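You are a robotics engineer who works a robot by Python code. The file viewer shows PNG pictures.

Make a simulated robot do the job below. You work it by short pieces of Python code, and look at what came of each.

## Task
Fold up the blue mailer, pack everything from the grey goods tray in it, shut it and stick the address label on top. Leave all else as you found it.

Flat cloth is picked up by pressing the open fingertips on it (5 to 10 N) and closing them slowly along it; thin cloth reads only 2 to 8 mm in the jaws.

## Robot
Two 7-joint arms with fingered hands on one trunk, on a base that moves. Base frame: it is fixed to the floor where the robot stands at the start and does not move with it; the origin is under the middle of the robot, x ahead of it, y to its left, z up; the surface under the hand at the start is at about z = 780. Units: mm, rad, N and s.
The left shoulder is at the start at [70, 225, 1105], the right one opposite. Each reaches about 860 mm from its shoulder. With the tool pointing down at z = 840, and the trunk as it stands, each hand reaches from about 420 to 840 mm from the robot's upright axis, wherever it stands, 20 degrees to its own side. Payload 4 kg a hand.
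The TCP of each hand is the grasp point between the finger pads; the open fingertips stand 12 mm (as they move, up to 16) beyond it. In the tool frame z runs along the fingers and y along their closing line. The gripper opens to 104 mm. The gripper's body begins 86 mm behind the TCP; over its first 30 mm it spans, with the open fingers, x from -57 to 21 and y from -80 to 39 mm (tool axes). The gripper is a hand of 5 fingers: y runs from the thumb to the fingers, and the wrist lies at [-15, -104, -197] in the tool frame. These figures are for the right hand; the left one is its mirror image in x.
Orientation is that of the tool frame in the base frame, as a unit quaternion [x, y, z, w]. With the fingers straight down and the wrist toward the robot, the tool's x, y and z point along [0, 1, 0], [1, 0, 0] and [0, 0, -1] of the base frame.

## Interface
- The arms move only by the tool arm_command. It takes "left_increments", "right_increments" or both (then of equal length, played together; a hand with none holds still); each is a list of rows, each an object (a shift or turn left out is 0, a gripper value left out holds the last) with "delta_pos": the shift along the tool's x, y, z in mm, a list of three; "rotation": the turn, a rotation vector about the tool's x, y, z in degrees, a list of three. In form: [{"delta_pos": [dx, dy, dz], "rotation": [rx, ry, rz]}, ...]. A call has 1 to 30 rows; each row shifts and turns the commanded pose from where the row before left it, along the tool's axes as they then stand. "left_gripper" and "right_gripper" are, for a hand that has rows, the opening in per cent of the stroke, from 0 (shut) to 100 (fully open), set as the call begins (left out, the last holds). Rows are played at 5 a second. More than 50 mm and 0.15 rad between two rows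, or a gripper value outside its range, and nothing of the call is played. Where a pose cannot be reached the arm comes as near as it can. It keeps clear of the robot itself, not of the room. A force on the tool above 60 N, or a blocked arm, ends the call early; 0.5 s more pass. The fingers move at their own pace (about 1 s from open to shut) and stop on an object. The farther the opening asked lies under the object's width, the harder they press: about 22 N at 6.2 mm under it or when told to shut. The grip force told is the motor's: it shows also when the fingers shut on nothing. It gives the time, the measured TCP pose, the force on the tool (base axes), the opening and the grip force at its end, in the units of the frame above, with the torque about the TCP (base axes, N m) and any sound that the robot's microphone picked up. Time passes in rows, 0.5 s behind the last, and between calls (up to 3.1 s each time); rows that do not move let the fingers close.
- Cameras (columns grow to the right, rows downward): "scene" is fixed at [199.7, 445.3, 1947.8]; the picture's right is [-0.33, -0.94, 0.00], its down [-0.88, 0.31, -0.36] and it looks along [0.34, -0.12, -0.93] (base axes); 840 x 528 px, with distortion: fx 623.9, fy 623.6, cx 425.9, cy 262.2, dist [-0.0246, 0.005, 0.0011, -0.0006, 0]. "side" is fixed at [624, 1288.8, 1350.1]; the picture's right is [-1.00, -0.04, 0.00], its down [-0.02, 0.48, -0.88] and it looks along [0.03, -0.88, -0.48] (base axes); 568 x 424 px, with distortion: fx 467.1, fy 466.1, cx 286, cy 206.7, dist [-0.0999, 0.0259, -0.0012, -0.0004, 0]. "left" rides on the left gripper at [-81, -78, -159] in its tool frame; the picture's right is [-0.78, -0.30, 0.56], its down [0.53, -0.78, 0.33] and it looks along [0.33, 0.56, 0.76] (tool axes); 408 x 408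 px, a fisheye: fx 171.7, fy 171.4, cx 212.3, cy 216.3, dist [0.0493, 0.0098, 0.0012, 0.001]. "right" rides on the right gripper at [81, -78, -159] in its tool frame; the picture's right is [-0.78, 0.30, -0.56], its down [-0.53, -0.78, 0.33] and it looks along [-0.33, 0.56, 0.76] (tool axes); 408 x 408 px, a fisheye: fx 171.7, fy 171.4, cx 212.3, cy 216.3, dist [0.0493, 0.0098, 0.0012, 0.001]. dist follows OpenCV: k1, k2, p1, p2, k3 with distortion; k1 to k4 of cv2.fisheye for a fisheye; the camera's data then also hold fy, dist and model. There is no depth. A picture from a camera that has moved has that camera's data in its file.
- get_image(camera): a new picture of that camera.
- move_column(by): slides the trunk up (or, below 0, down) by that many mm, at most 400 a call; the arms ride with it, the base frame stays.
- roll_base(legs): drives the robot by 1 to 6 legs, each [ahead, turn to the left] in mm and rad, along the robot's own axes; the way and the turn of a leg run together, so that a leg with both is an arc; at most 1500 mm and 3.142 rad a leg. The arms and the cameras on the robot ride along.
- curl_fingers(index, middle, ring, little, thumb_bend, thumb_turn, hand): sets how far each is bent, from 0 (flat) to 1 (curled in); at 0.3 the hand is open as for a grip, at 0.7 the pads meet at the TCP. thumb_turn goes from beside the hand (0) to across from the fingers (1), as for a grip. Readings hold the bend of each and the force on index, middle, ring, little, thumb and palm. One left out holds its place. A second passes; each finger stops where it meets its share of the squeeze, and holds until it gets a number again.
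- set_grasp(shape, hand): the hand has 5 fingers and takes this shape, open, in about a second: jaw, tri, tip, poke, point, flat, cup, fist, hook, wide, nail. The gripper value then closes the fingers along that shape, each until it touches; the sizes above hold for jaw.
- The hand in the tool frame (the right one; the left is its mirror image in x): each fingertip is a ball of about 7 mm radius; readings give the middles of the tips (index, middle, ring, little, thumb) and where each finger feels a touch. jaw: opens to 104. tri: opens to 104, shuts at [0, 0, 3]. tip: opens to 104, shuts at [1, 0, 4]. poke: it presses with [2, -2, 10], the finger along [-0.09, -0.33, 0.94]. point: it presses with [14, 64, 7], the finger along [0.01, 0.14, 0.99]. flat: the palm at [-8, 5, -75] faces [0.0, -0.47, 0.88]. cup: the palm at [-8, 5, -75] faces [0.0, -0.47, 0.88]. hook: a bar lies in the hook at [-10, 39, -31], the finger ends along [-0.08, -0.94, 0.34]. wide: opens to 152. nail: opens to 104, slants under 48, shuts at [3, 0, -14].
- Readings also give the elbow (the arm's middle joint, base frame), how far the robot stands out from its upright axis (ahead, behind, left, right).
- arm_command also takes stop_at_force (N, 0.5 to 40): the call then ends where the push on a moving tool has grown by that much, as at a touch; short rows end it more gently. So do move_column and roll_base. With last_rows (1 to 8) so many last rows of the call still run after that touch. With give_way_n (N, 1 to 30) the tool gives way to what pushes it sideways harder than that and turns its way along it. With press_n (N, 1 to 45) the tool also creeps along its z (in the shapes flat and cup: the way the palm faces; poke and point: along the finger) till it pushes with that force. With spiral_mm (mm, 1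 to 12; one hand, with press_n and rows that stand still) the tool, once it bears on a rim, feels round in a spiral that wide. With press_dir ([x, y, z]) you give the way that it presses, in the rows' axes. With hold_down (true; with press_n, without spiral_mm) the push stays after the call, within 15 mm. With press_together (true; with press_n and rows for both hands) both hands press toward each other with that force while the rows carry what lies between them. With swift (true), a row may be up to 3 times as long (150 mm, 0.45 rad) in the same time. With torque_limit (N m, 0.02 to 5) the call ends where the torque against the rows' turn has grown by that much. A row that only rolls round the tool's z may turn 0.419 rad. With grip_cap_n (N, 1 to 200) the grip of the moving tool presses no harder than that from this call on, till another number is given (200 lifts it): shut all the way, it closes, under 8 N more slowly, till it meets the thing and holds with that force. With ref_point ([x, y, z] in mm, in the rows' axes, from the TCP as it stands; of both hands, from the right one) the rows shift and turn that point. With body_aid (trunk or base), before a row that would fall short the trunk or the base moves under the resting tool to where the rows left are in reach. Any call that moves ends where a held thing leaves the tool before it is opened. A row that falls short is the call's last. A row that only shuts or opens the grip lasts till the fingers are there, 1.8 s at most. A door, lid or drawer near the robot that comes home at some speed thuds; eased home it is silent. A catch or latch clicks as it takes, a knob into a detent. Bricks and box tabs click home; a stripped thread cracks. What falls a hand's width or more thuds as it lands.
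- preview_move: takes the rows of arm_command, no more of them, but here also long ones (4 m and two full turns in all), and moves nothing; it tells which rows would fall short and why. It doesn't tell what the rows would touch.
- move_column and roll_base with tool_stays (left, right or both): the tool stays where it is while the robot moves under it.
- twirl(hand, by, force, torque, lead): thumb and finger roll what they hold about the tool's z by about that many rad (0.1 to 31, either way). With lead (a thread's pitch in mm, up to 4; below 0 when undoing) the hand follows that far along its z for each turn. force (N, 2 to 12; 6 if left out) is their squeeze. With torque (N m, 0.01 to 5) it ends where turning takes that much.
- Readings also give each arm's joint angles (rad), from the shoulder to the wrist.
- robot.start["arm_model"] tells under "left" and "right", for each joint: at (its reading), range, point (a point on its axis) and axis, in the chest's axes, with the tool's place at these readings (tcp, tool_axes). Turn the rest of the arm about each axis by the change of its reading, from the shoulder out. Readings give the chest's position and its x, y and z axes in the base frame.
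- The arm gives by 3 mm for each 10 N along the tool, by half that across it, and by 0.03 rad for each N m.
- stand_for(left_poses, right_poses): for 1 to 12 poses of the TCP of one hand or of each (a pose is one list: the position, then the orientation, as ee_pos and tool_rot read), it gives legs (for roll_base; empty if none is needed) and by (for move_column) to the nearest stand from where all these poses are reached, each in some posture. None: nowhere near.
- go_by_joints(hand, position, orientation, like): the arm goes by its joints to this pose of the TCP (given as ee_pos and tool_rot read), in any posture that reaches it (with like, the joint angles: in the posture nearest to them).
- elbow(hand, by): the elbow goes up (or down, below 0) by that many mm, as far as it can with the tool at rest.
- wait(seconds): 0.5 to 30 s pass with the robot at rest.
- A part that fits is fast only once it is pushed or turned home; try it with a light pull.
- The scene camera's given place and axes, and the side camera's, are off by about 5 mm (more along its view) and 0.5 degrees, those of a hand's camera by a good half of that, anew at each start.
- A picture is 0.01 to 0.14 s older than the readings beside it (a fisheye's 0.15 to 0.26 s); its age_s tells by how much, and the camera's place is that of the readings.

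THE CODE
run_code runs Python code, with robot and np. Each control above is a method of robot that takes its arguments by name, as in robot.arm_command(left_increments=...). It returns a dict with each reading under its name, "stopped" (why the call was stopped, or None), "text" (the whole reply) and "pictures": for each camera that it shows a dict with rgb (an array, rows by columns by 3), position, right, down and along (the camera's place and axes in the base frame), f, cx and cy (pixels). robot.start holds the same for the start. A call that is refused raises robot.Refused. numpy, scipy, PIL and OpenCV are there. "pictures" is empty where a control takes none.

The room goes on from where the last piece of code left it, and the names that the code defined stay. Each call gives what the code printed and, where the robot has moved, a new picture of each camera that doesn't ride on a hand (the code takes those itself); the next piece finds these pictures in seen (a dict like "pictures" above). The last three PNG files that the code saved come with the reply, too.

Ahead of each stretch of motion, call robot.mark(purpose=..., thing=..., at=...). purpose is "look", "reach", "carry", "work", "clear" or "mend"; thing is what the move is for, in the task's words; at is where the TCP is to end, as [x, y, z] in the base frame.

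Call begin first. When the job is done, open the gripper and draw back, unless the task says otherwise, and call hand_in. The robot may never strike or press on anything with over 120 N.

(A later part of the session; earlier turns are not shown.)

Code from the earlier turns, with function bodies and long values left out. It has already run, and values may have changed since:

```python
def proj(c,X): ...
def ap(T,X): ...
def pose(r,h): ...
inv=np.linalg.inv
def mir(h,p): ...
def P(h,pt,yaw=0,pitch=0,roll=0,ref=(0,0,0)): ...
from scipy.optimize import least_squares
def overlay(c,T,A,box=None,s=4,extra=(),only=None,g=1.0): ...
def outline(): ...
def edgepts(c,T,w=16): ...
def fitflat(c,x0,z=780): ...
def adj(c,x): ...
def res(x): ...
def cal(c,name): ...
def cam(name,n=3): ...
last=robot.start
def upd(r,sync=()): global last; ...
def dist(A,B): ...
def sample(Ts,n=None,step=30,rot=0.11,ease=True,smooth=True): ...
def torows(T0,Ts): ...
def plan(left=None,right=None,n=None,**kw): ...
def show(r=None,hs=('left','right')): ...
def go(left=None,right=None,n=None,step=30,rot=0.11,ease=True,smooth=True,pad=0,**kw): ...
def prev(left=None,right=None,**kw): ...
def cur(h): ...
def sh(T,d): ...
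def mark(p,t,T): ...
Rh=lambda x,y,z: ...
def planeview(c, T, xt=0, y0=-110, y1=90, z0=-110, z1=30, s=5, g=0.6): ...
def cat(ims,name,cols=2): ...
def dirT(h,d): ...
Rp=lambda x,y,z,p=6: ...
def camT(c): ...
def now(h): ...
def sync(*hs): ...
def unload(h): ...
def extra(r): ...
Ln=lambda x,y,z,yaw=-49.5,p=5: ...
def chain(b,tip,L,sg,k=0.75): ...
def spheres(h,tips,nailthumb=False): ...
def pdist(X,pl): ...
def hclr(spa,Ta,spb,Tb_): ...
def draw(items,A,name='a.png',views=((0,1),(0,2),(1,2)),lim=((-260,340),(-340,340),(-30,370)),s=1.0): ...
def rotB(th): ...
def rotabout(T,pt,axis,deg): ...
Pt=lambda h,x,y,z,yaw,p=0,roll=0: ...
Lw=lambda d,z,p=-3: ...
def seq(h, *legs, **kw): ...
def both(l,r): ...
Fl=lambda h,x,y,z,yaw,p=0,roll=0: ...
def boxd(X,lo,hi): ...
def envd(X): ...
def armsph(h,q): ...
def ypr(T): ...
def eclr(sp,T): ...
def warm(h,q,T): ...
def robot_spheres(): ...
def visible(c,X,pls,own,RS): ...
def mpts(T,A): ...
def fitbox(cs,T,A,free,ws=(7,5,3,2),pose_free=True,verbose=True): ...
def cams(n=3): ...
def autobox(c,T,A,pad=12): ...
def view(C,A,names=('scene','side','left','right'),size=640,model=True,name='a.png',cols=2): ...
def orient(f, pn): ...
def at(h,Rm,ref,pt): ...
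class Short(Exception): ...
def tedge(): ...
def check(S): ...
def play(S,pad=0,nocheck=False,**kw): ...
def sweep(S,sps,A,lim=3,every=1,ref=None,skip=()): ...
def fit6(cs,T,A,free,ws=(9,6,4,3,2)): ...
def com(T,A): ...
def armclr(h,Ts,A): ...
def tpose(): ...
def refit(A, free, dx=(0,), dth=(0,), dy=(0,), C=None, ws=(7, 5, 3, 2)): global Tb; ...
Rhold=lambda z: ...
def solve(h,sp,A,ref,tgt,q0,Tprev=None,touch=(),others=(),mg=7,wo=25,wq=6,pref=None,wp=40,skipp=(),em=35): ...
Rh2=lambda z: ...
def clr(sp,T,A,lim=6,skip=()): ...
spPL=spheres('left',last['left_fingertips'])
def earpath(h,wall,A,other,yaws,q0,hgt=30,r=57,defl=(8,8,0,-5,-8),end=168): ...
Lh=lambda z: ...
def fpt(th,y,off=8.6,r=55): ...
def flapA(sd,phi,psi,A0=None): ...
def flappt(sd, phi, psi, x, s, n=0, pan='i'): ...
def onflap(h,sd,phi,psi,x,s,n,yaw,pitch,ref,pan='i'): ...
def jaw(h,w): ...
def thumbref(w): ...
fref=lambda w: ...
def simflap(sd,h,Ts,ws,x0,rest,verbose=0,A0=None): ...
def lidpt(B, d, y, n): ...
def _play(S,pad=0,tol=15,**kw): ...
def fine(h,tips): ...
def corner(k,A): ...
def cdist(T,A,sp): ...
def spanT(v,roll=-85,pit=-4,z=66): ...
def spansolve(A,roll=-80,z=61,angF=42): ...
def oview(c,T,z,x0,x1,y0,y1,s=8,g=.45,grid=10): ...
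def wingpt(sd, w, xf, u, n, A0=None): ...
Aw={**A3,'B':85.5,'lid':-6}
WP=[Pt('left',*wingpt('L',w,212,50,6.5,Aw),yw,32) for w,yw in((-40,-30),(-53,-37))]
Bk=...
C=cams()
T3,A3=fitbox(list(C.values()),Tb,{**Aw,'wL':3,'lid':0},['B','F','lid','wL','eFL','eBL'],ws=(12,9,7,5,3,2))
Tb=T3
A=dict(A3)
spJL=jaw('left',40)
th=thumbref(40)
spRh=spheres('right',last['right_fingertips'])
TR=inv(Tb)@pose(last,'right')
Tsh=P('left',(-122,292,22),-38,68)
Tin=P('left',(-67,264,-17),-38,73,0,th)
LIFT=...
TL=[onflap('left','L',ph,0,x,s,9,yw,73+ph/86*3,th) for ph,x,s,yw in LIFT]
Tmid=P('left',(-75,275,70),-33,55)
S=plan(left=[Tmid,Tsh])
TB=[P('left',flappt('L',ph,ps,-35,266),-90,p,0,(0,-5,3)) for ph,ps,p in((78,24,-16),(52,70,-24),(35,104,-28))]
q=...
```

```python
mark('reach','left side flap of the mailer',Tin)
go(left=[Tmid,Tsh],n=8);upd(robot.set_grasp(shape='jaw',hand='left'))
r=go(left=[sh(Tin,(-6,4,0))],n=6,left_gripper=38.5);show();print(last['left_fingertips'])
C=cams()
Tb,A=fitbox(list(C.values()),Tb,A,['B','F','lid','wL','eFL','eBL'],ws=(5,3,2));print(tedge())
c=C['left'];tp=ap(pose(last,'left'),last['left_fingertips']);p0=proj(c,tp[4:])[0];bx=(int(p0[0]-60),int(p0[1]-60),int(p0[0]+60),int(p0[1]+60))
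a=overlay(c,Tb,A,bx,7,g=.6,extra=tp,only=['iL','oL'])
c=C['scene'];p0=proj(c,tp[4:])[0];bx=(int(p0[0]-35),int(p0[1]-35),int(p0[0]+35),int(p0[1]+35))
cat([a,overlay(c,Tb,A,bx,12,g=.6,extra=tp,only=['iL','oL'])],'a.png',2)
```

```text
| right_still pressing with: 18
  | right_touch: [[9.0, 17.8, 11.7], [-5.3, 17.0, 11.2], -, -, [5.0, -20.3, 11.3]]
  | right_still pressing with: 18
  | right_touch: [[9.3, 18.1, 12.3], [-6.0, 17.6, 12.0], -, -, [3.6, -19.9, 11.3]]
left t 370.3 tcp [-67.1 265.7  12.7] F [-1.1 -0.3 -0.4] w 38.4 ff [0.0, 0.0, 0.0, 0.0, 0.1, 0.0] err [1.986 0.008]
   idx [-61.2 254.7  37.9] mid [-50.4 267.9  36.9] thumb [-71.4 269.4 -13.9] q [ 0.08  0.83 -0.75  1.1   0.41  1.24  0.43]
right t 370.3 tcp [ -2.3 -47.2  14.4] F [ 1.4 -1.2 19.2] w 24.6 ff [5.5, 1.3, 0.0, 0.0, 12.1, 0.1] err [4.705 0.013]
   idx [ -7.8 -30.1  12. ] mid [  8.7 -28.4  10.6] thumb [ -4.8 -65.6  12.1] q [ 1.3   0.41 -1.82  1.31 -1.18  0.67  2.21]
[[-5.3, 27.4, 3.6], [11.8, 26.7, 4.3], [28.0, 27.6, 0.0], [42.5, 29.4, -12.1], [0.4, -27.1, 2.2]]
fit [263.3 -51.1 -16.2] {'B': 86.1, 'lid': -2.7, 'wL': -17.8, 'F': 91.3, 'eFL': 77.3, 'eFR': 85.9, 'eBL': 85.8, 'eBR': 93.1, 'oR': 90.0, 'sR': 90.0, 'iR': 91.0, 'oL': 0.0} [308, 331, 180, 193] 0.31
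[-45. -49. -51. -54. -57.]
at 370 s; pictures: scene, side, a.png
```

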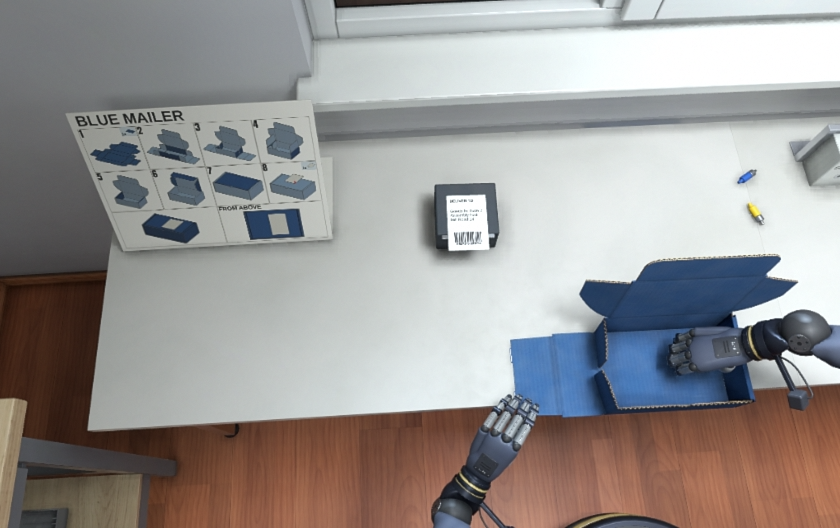

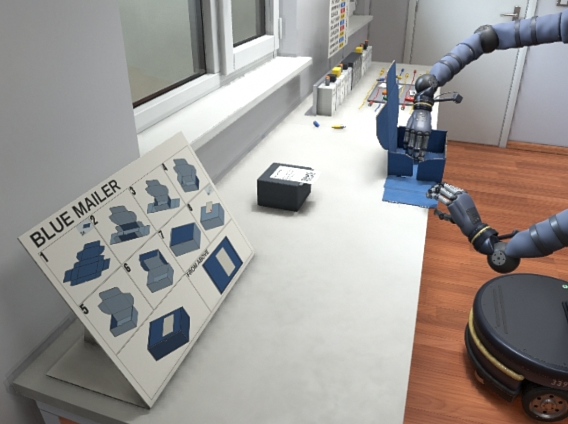

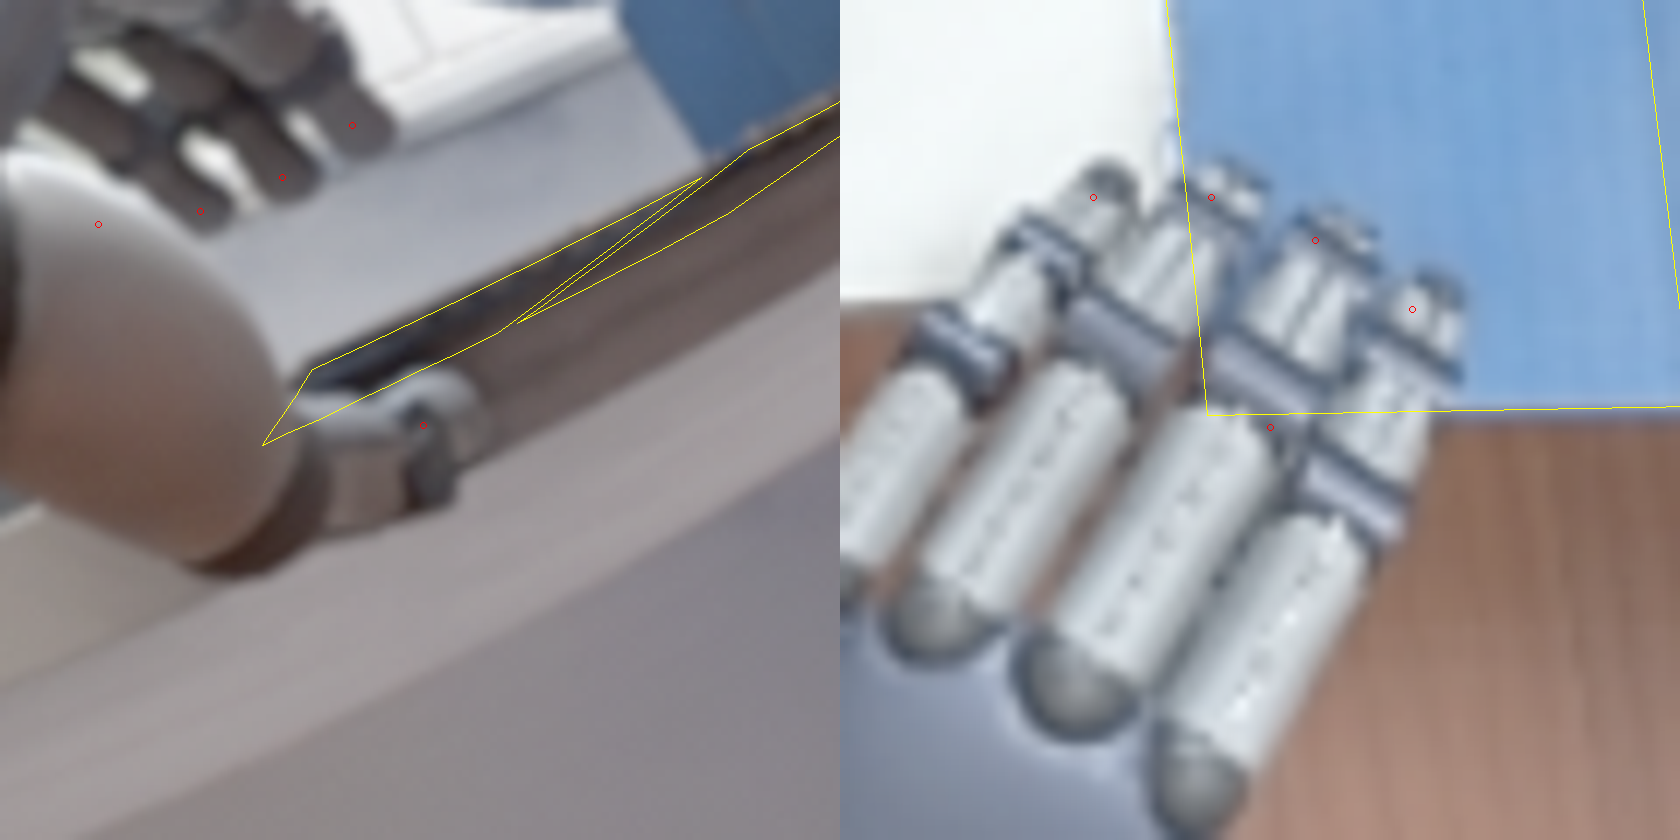

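```python
LIFT=[(0,-67.5,264,-38),(7,-66.5,264,-40),(14,-59,263,-48),(24,-54,262,-57),(36,-50,262,-66),(48,-46,261,-73),(60,-42,260,-80),(74,-38,258,-86),(85,-35,256,-90)]
TL=[onflap('left','L',ph,0,x,s,9,yw,73+ph/86*3,th) for ph,x,s,yw in LIFT]
mark('work','left side flap of the mailer',TL[-1])
S={'left':seq('left',([sh(Tin,(-.5,0,1))],2),(TL,24))}
r=play(S);show();print(last['left_fingertips'])
C=cams()
for ph,ps in((82,10),):
    T3,A3=fitbox(list(C.values()),Tb,flapA('L',ph,ps),['oL','sL','B','F','eFL','eBL'],ws=(5,3,2))
view(C,A3,size=700)
```

```text
| left_touch: [-, -, -, -, [0.5, -20.7, 2.2]]
  | right_still pressing with: 18
  | right_touch: [[8.7, 17.4, 12.0], [-6.1, 16.8, 11.6], -, -, [4.7, -20.0, 11.4]]
left t 376.0 tcp [-34.1 112.5 135. ] F [-0.7  0.4  0.9] w 39.4 ff [0.1, 0.0, 0.1, 0.0, 0.9, 0.0] err [1.335 0.009]
   idx [-39.4  86.  127.3] mid [-22.3  86.8 126.7] thumb [-34.1 140.5 136.3] q [ 1.41  0.79 -1.59  1.65 -1.33  1.09  2.31]
right t 376.0 tcp [ -2.3 -47.3  14.4] F [ 0.9 -2.3 18. ] w 24.6 ff [5.3, 1.3, 0.0, 0.0, 11.9, 0.0] err [4.667 0.013]
   idx [ -7.8 -30.2  12. ] mid [  8.7 -28.4  10.6] thumb [ -4.7 -65.6  12.1] q [ 1.3   0.41 -1.82  1.3  -1.18  0.67  2.21]
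[[-5.3, 27.4, 3.6], [11.8, 26.7, 4.3], [28.0, 27.6, 0.0], [42.5, 29.4, -12.1], [0.0, -27.8, 2.9]]
fit [265.4 -51.9 -16.1] {'B': 86.7, 'lid': -2.7, 'wL': -17.8, 'F': 87.8, 'eFL': 81.4, 'eFR': 85.9, 'eBL': 71.2, 'eBR': 93.1, 'oR': 90.0, 'sR': 90.0, 'iR': 91.0, 'oL': 77.9, 'sL': 9.0, 'iL': 5.0} [167, 222, 136, 243] 0.33
at 376 s; pictures: scene, side, a.png
```

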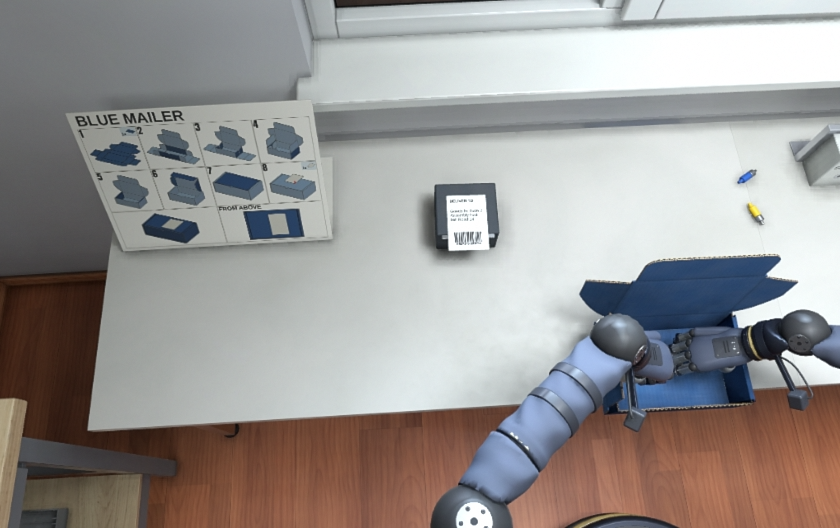

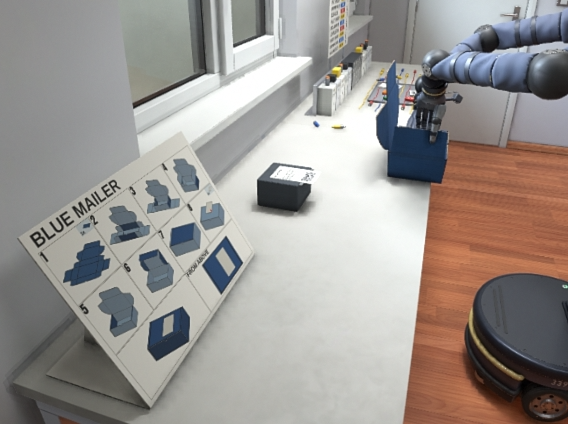

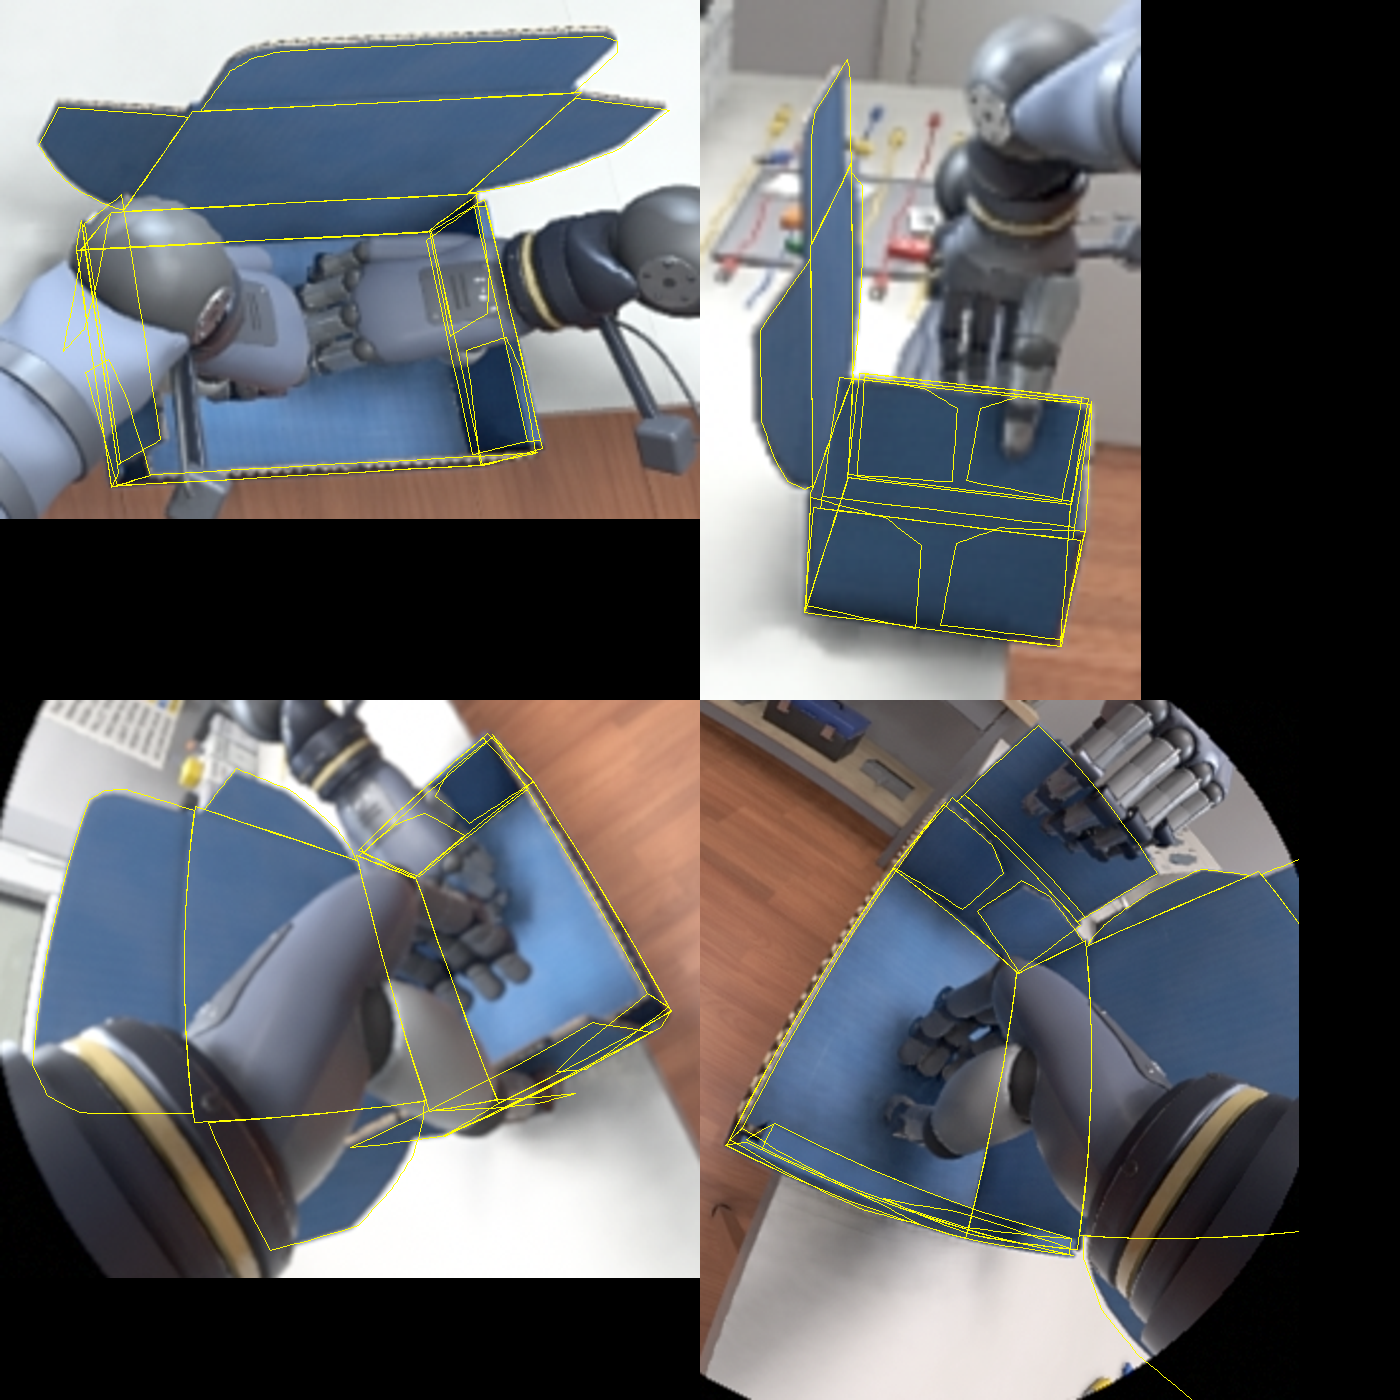

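```python
A={**A,'F':90.5,'B':86.3}
Tp=P('left',(-35,131.5,135),-90,-12,0,(0,-4,3))
r=go(left=[Tp],n=4,pad=4,left_gripper=0,grip_cap_n=16);show(hs=('left',));ft=np.array(last['left_fingertips']);print(ft)
PRl=mir('left',(ft[0]+ft[4])/2);PRl[0]=0
pp=ap(inv(Tb)@pose(last,'left'),mir('left',PRl));print(pp)
o=least_squares(lambda v:(flappt('L',v[0],10,-35,v[1])-pp)[1:],[82,260]);print(o.x);sg=o.x[1]
BRK=[(76,26,-16),(64,50,-22),(52,72,-24),(42,90,-26),(36,102,-28)]
TB=[P('left',flappt('L',ph,ps,-35,sg),-90,p,0,PRl) for ph,ps,p in BRK]
spNow=spheres('left',ft)
for (ph,ps,p),T in zip(BRK,TB):print(ph,ps,T[:3,3].round(),{k:v for k,v in clr(spNow,T,flapA('L',ph,ps),8).items() if k[-2:]!='iL'},hclr(spNow,T,spRh,TR))
```

```text
| left_mean force: [0.46, 0.43, 0.33]
  | left_touch: [[-4.8, -3.6, 3.4], [11.0, -2.8, 2.7], [28.4, -2.8, 1.9], -, [-0.5, -7.1, -0.4]]
  | right_mean force: [1.24, -1.33, 18.3]
  | right_still pressing with: 18
  | right_touch: [[8.0, 18.5, 12.9], [-5.5, 16.9, 12.3], -, -, [3.8, -20.0, 11.3]]
left t 378.2 tcp [-35.4 127.5 137.4] F [0.5 1.1 0.9] w 7.8 ff [5.2, 0.8, 0.8, 0.0, 7.3, 0.0] err [0.7   0.006]
   idx [-40.  127.6 135.3] mid [-24.3 124.4 134.7] thumb [-35.6 139.7 138.9] q [ 1.43  0.8  -1.61  1.66 -1.36  1.13  2.33]
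[[ -4.6   0.3   2.1]
 [ 11.1   3.5   2. ]
 [ 27.6   2.1   1. ]
 [ 42.9   4.1 -11.6]
 [ -0.2 -12.3   1. ]]
[-35.38834005 133.65074858 137.09736925]
[ 80.67217752 257.7550573 ]
76 26 [-35. 123. 135.] {} (95, 'mid1', 'palm')
64 50 [-35. 129. 125.] {} (92, 'mid1', 'palm')
52 72 [-35. 135. 112.] {} (92, 'mid1', 'palm')
42 90 [-35. 139.  98.] {} (88, 'ring1', 'palm')
36 102 [-35. 141.  88.] {'mid3/eFL': 5.3} (81, 'palm', 'palm')
at 378 s; pictures: scene, side
```

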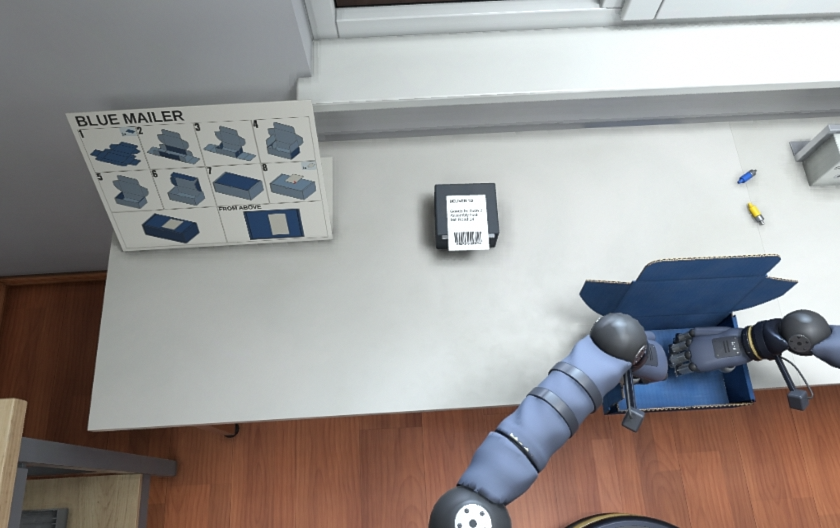

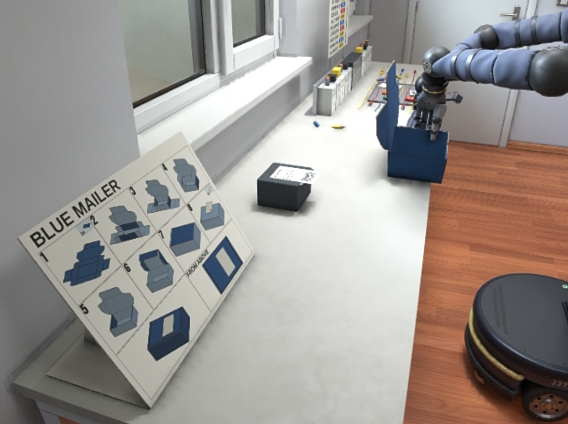

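```python
BRK=[(76,26,-16),(64,50,-22),(51,72,-24),(42,88,-26),(36,98,-28)]
TB=[P('left',flappt('L',ph,ps,-35,sg),-90,p,0,PRl) for ph,ps,p in BRK]
r=go(left=TB,n=14);show();print(last['left_fingertips'])
C=cams()
_,A3=fitbox(list(C.values()),Tb,flapA('L',38,94),['oL','sL','iL'],pose_free=False,ws=(5,3,2))
view(C,A3,size=700)
```

```text
| left_touch: [[-4.2, -4.9, 2.0], [10.1, -5.2, 2.5], [27.8, -5.6, -0.5], [41.5, -3.1, -11.8], [1.7, -7.9, 2.9]]
  | right_still pressing with: 18
  | right_touch: [[8.9, 18.1, 12.2], [-7.5, 16.6, 11.8], -, -, [4.0, -19.9, 11.1]]
left t 381.5 tcp [-35.3 144.3  90.3] F [-0.7 -0.3  2.8] w 1.0 ff [8.3, 3.3, 1.0, 1.0, 15.8, 0.0] err [0.796 0.011]
   idx [-39.2 146.1  88.8] mid [-25.2 145.5  87. ] thumb [-33.7 157.1  95.3] q [ 1.45  0.68 -1.74  1.62 -1.57  1.21  2.48]
right t 381.5 tcp [ -2.5 -47.3  14.4] F [ 1.7 -0.9 18.4] w 24.6 ff [5.1, 1.4, 0.0, 0.0, 11.4, 0.0] err [4.497 0.013]
   idx [ -8.  -30.2  12. ] mid [  8.5 -28.5  10.6] thumb [ -2.9 -65.2  12.7] q [ 1.3   0.41 -1.82  1.3  -1.18  0.67  2.21]
[[-3.9, -0.9, 2.2], [10.1, 0.3, 3.5], [27.3, 2.2, 0.7], [42.4, 1.7, -12.3], [1.4, -13.7, 1.6]]
fit [263.3 -51.1 -16.2] {'B': 86.3, 'lid': -2.7, 'wL': -17.8, 'F': 90.5, 'eFL': 77.3, 'eFR': 85.9, 'eBL': 85.8, 'eBR': 93.1, 'oR': 90.0, 'sR': 90.0, 'iR': 91.0, 'oL': 32.3, 'sL': 60.7, 'iL': 34.2} [174, 270, 102, 229] 0.45
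at 381 s; pictures: scene, side, a.png
```

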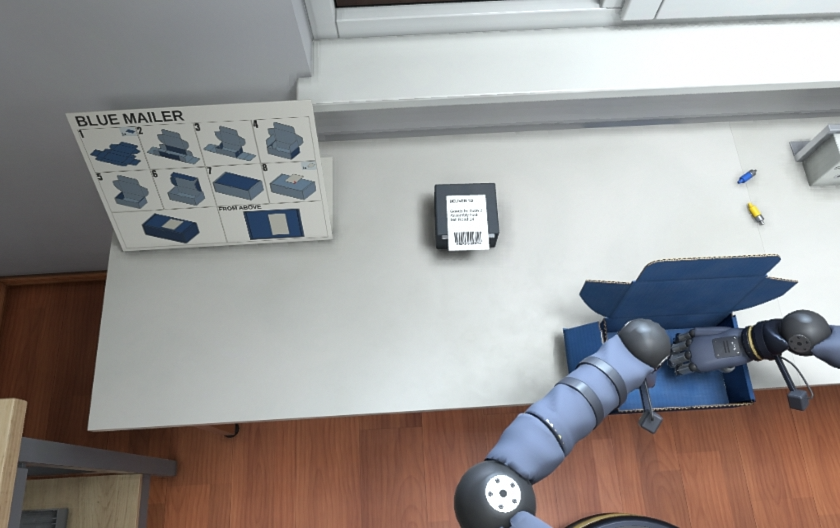

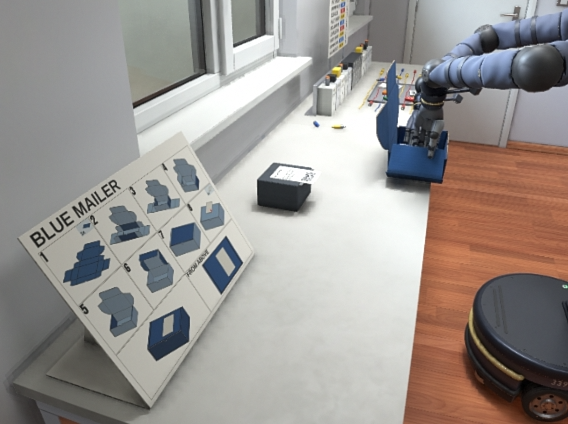

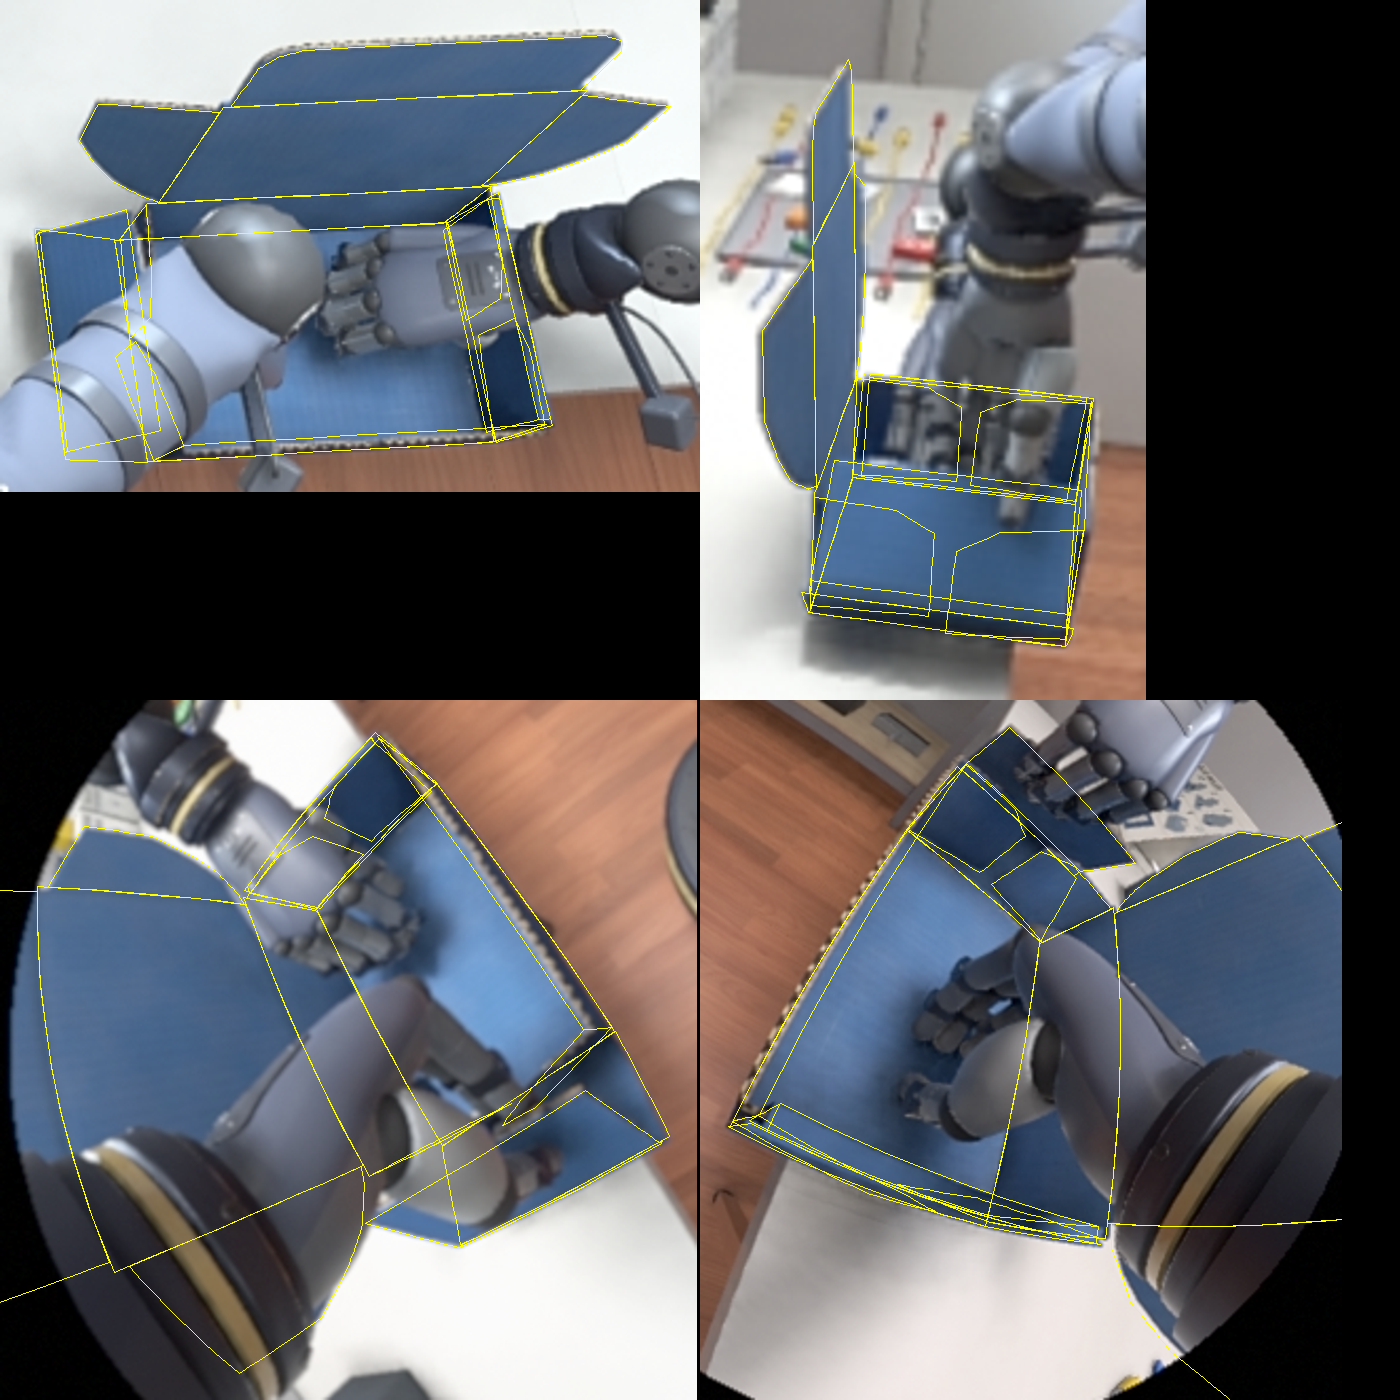

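```python
w2=54;th2=thumbref(w2)
H1=[P('left',(-30,140,120),-90,-14,0,fref(w2)),P('left',(-22,158,152),-90,8,0,fref(w2)),P('left',(-15,190,157),-90,30,0,fref(w2))]
S=plan(left=H1,n=10)
Ar=flapA('L',36,42)
for i,T in enumerate(S['left']):
    T=inv(Tb)@T;w=min(w2,(i+1)*0.2*90);print(i,T[:3,3].round(),w,clr(jaw('left',w),T,Ar,6))
mark('work','left inner wall of the mailer',H1[-1])
r=play(S,left_gripper=w2/1.04,grip_cap_n=200);show()
C=cams()
T3,A3=fitbox(list(C.values()),Tb,{**flapA('L',36,42),'F':87},['oL','sL','F','B','eFL','eBL'],ws=(9,7,5,3,2))
view(C,A3,size=700)
```

```text
0 [-35. 150. 100.] 18.0 {}
1 [-34. 157. 112.] 36.0 {}
2 [-33. 167. 126.] 54 {'th3/iL': -0.9}
3 [-31. 175. 137.] 54 {}
4 [-29. 182. 146.] 54 {}
5 [-26. 189. 151.] 54 {}
6 [-23. 197. 151.] 54 {}
7 [-21. 206. 150.] 54 {}
8 [-19. 212. 148.] 54 {}
9 [-18. 217. 146.] 54 {}
10 [-18. 221. 144.] 54 {}
  | right_still pressing with: 18
  | right_touch: [[10.1, 18.3, 11.6], [-6.4, 16.4, 12.5], -, -, [4.3, -20.0, 11.2]]
left t 384.1 tcp [-15.2 222.3 142.7] F [ 0.7 -0.5  0.3] w 53.1 ff [0.0, 0.1, 0.1, 0.1, 0.1, 0.1] err [2.738 0.007]
   idx [-21.5 190.7 156.7] mid [ -4.3 190.4 156.9] thumb [-15.4 250.9 123.4] q [ 1.06  0.97 -1.27  1.18 -0.57  1.34  1.43]
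right t 384.1 tcp [ -2.4 -47.3  14.4] F [ 0.8 -0.6 18.4] w 24.6 ff [5.7, 1.6, 0.0, 0.1, 11.3, 0.0] err [4.581 0.013]
   idx [ -7.9 -30.2  12. ] mid [  8.6 -28.5  10.6] thumb [ -2.8 -65.2  12.7] q [ 1.3   0.41 -1.82  1.3  -1.18  0.67  2.21]
fit [264.4 -51.8 -15.8] {'B': 86.5, 'lid': -2.7, 'wL': -17.8, 'F': 87.7, 'eFL': 79.9, 'eFR': 85.9, 'eBL': 86.0, 'eBR': 93.1, 'oR': 90.0, 'sR': 90.0, 'iR': 91.0, 'oL': 37.9, 'sL': 21.5, 'iL': 21.0} [294, 198, 201, 253] 0.44
at 384 s; pictures: scene, side, a.png
```

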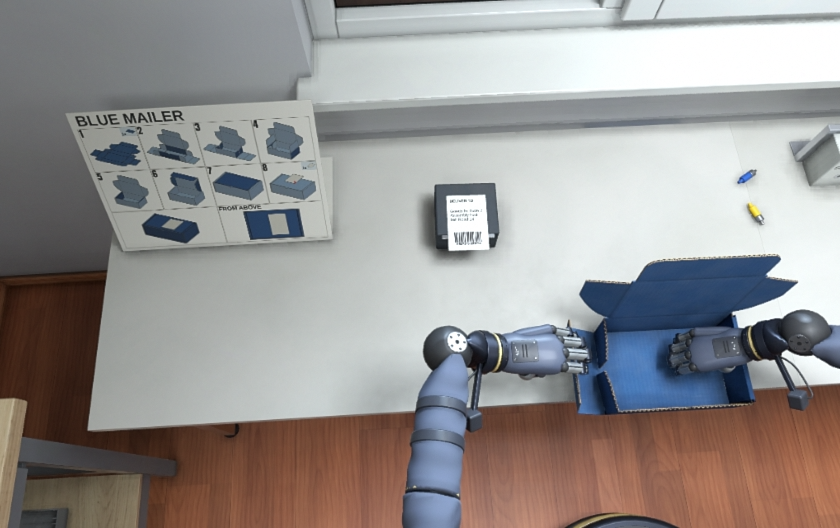

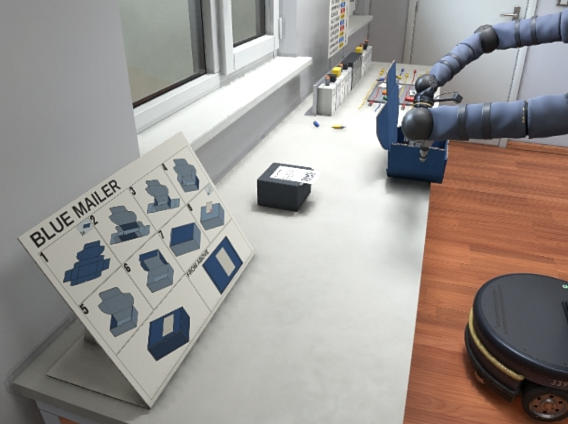

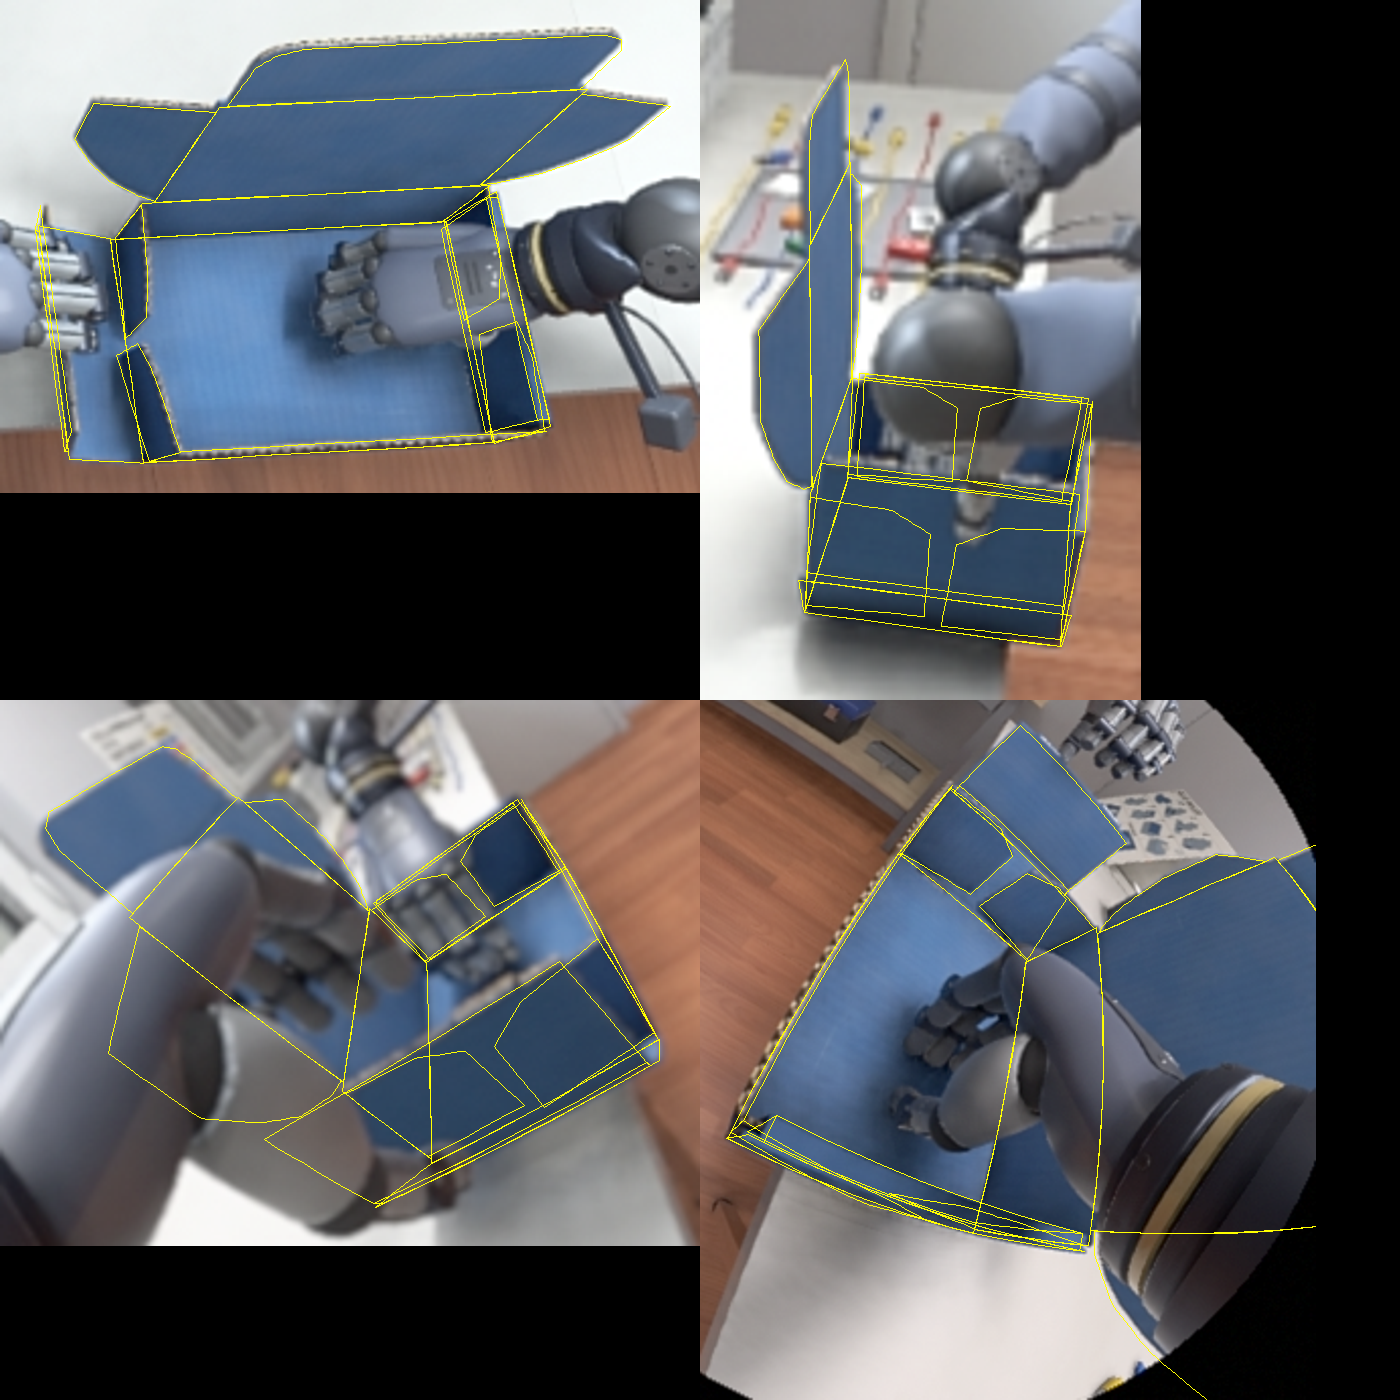

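```python
import inspect
C=cams(1)
print(C.keys())
print(A, A3)
print(Tb)
show()
```

```text
dict_keys(['scene', 'side', 'left', 'right'])
{'B': 86.3, 'lid': -2.7, 'wL': -17.8, 'F': 90.5, 'eFL': 77.3, 'eFR': 85.9, 'eBL': 85.8, 'eBR': 93.1, 'oR': 90.0, 'sR': 90.0, 'iR': 91.0, 'oL': 0.0} {'B': 86.5, 'lid': -2.7, 'wL': -17.8, 'F': 87.7, 'eFL': 79.9, 'eFR': 85.9, 'eBL': 86.0, 'eBR': 93.1, 'oR': 90.0, 'sR': 90.0, 'iR': 91.0, 'oL': 37.9, 'sL': 21.5, 'iL': 21.0}
[[ 9.60128343e-01  2.79559591e-01  0.00000000e+00  2.63347881e+02]
 [-2.79559591e-01  9.60128343e-01 -0.00000000e+00 -5.10732567e+01]
 [-0.00000000e+00  0.00000000e+00  1.00000000e+00  7.80000000e+02]
 [ 0.00000000e+00  0.00000000e+00  0.00000000e+00  1.00000000e+00]]
left t 384.1 tcp [-15.2 222.3 142.7] F [ 0.7 -0.5  0.3] w 53.1 ff [0.0, 0.1, 0.1, 0.1, 0.1, 0.1] err [2.738 0.007]
   idx [-21.5 190.7 156.7] mid [ -4.3 190.4 156.9] thumb [-15.4 250.9 123.4] q [ 1.06  0.97 -1.27  1.18 -0.57  1.34  1.43]
right t 384.1 tcp [ -2.4 -47.3  14.4] F [ 0.8 -0.6 18.4] w 24.6 ff [5.7, 1.6, 0.0, 0.1, 11.3, 0.0] err [4.581 0.013]
   idx [ -7.9 -30.2  12. ] mid [  8.6 -28.5  10.6] thumb [ -2.8 -65.2  12.7] q [ 1.3   0.41 -1.82  1.3  -1.18  0.67  2.21]
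at 384 s; pictures: none, as the robot has not moved
```

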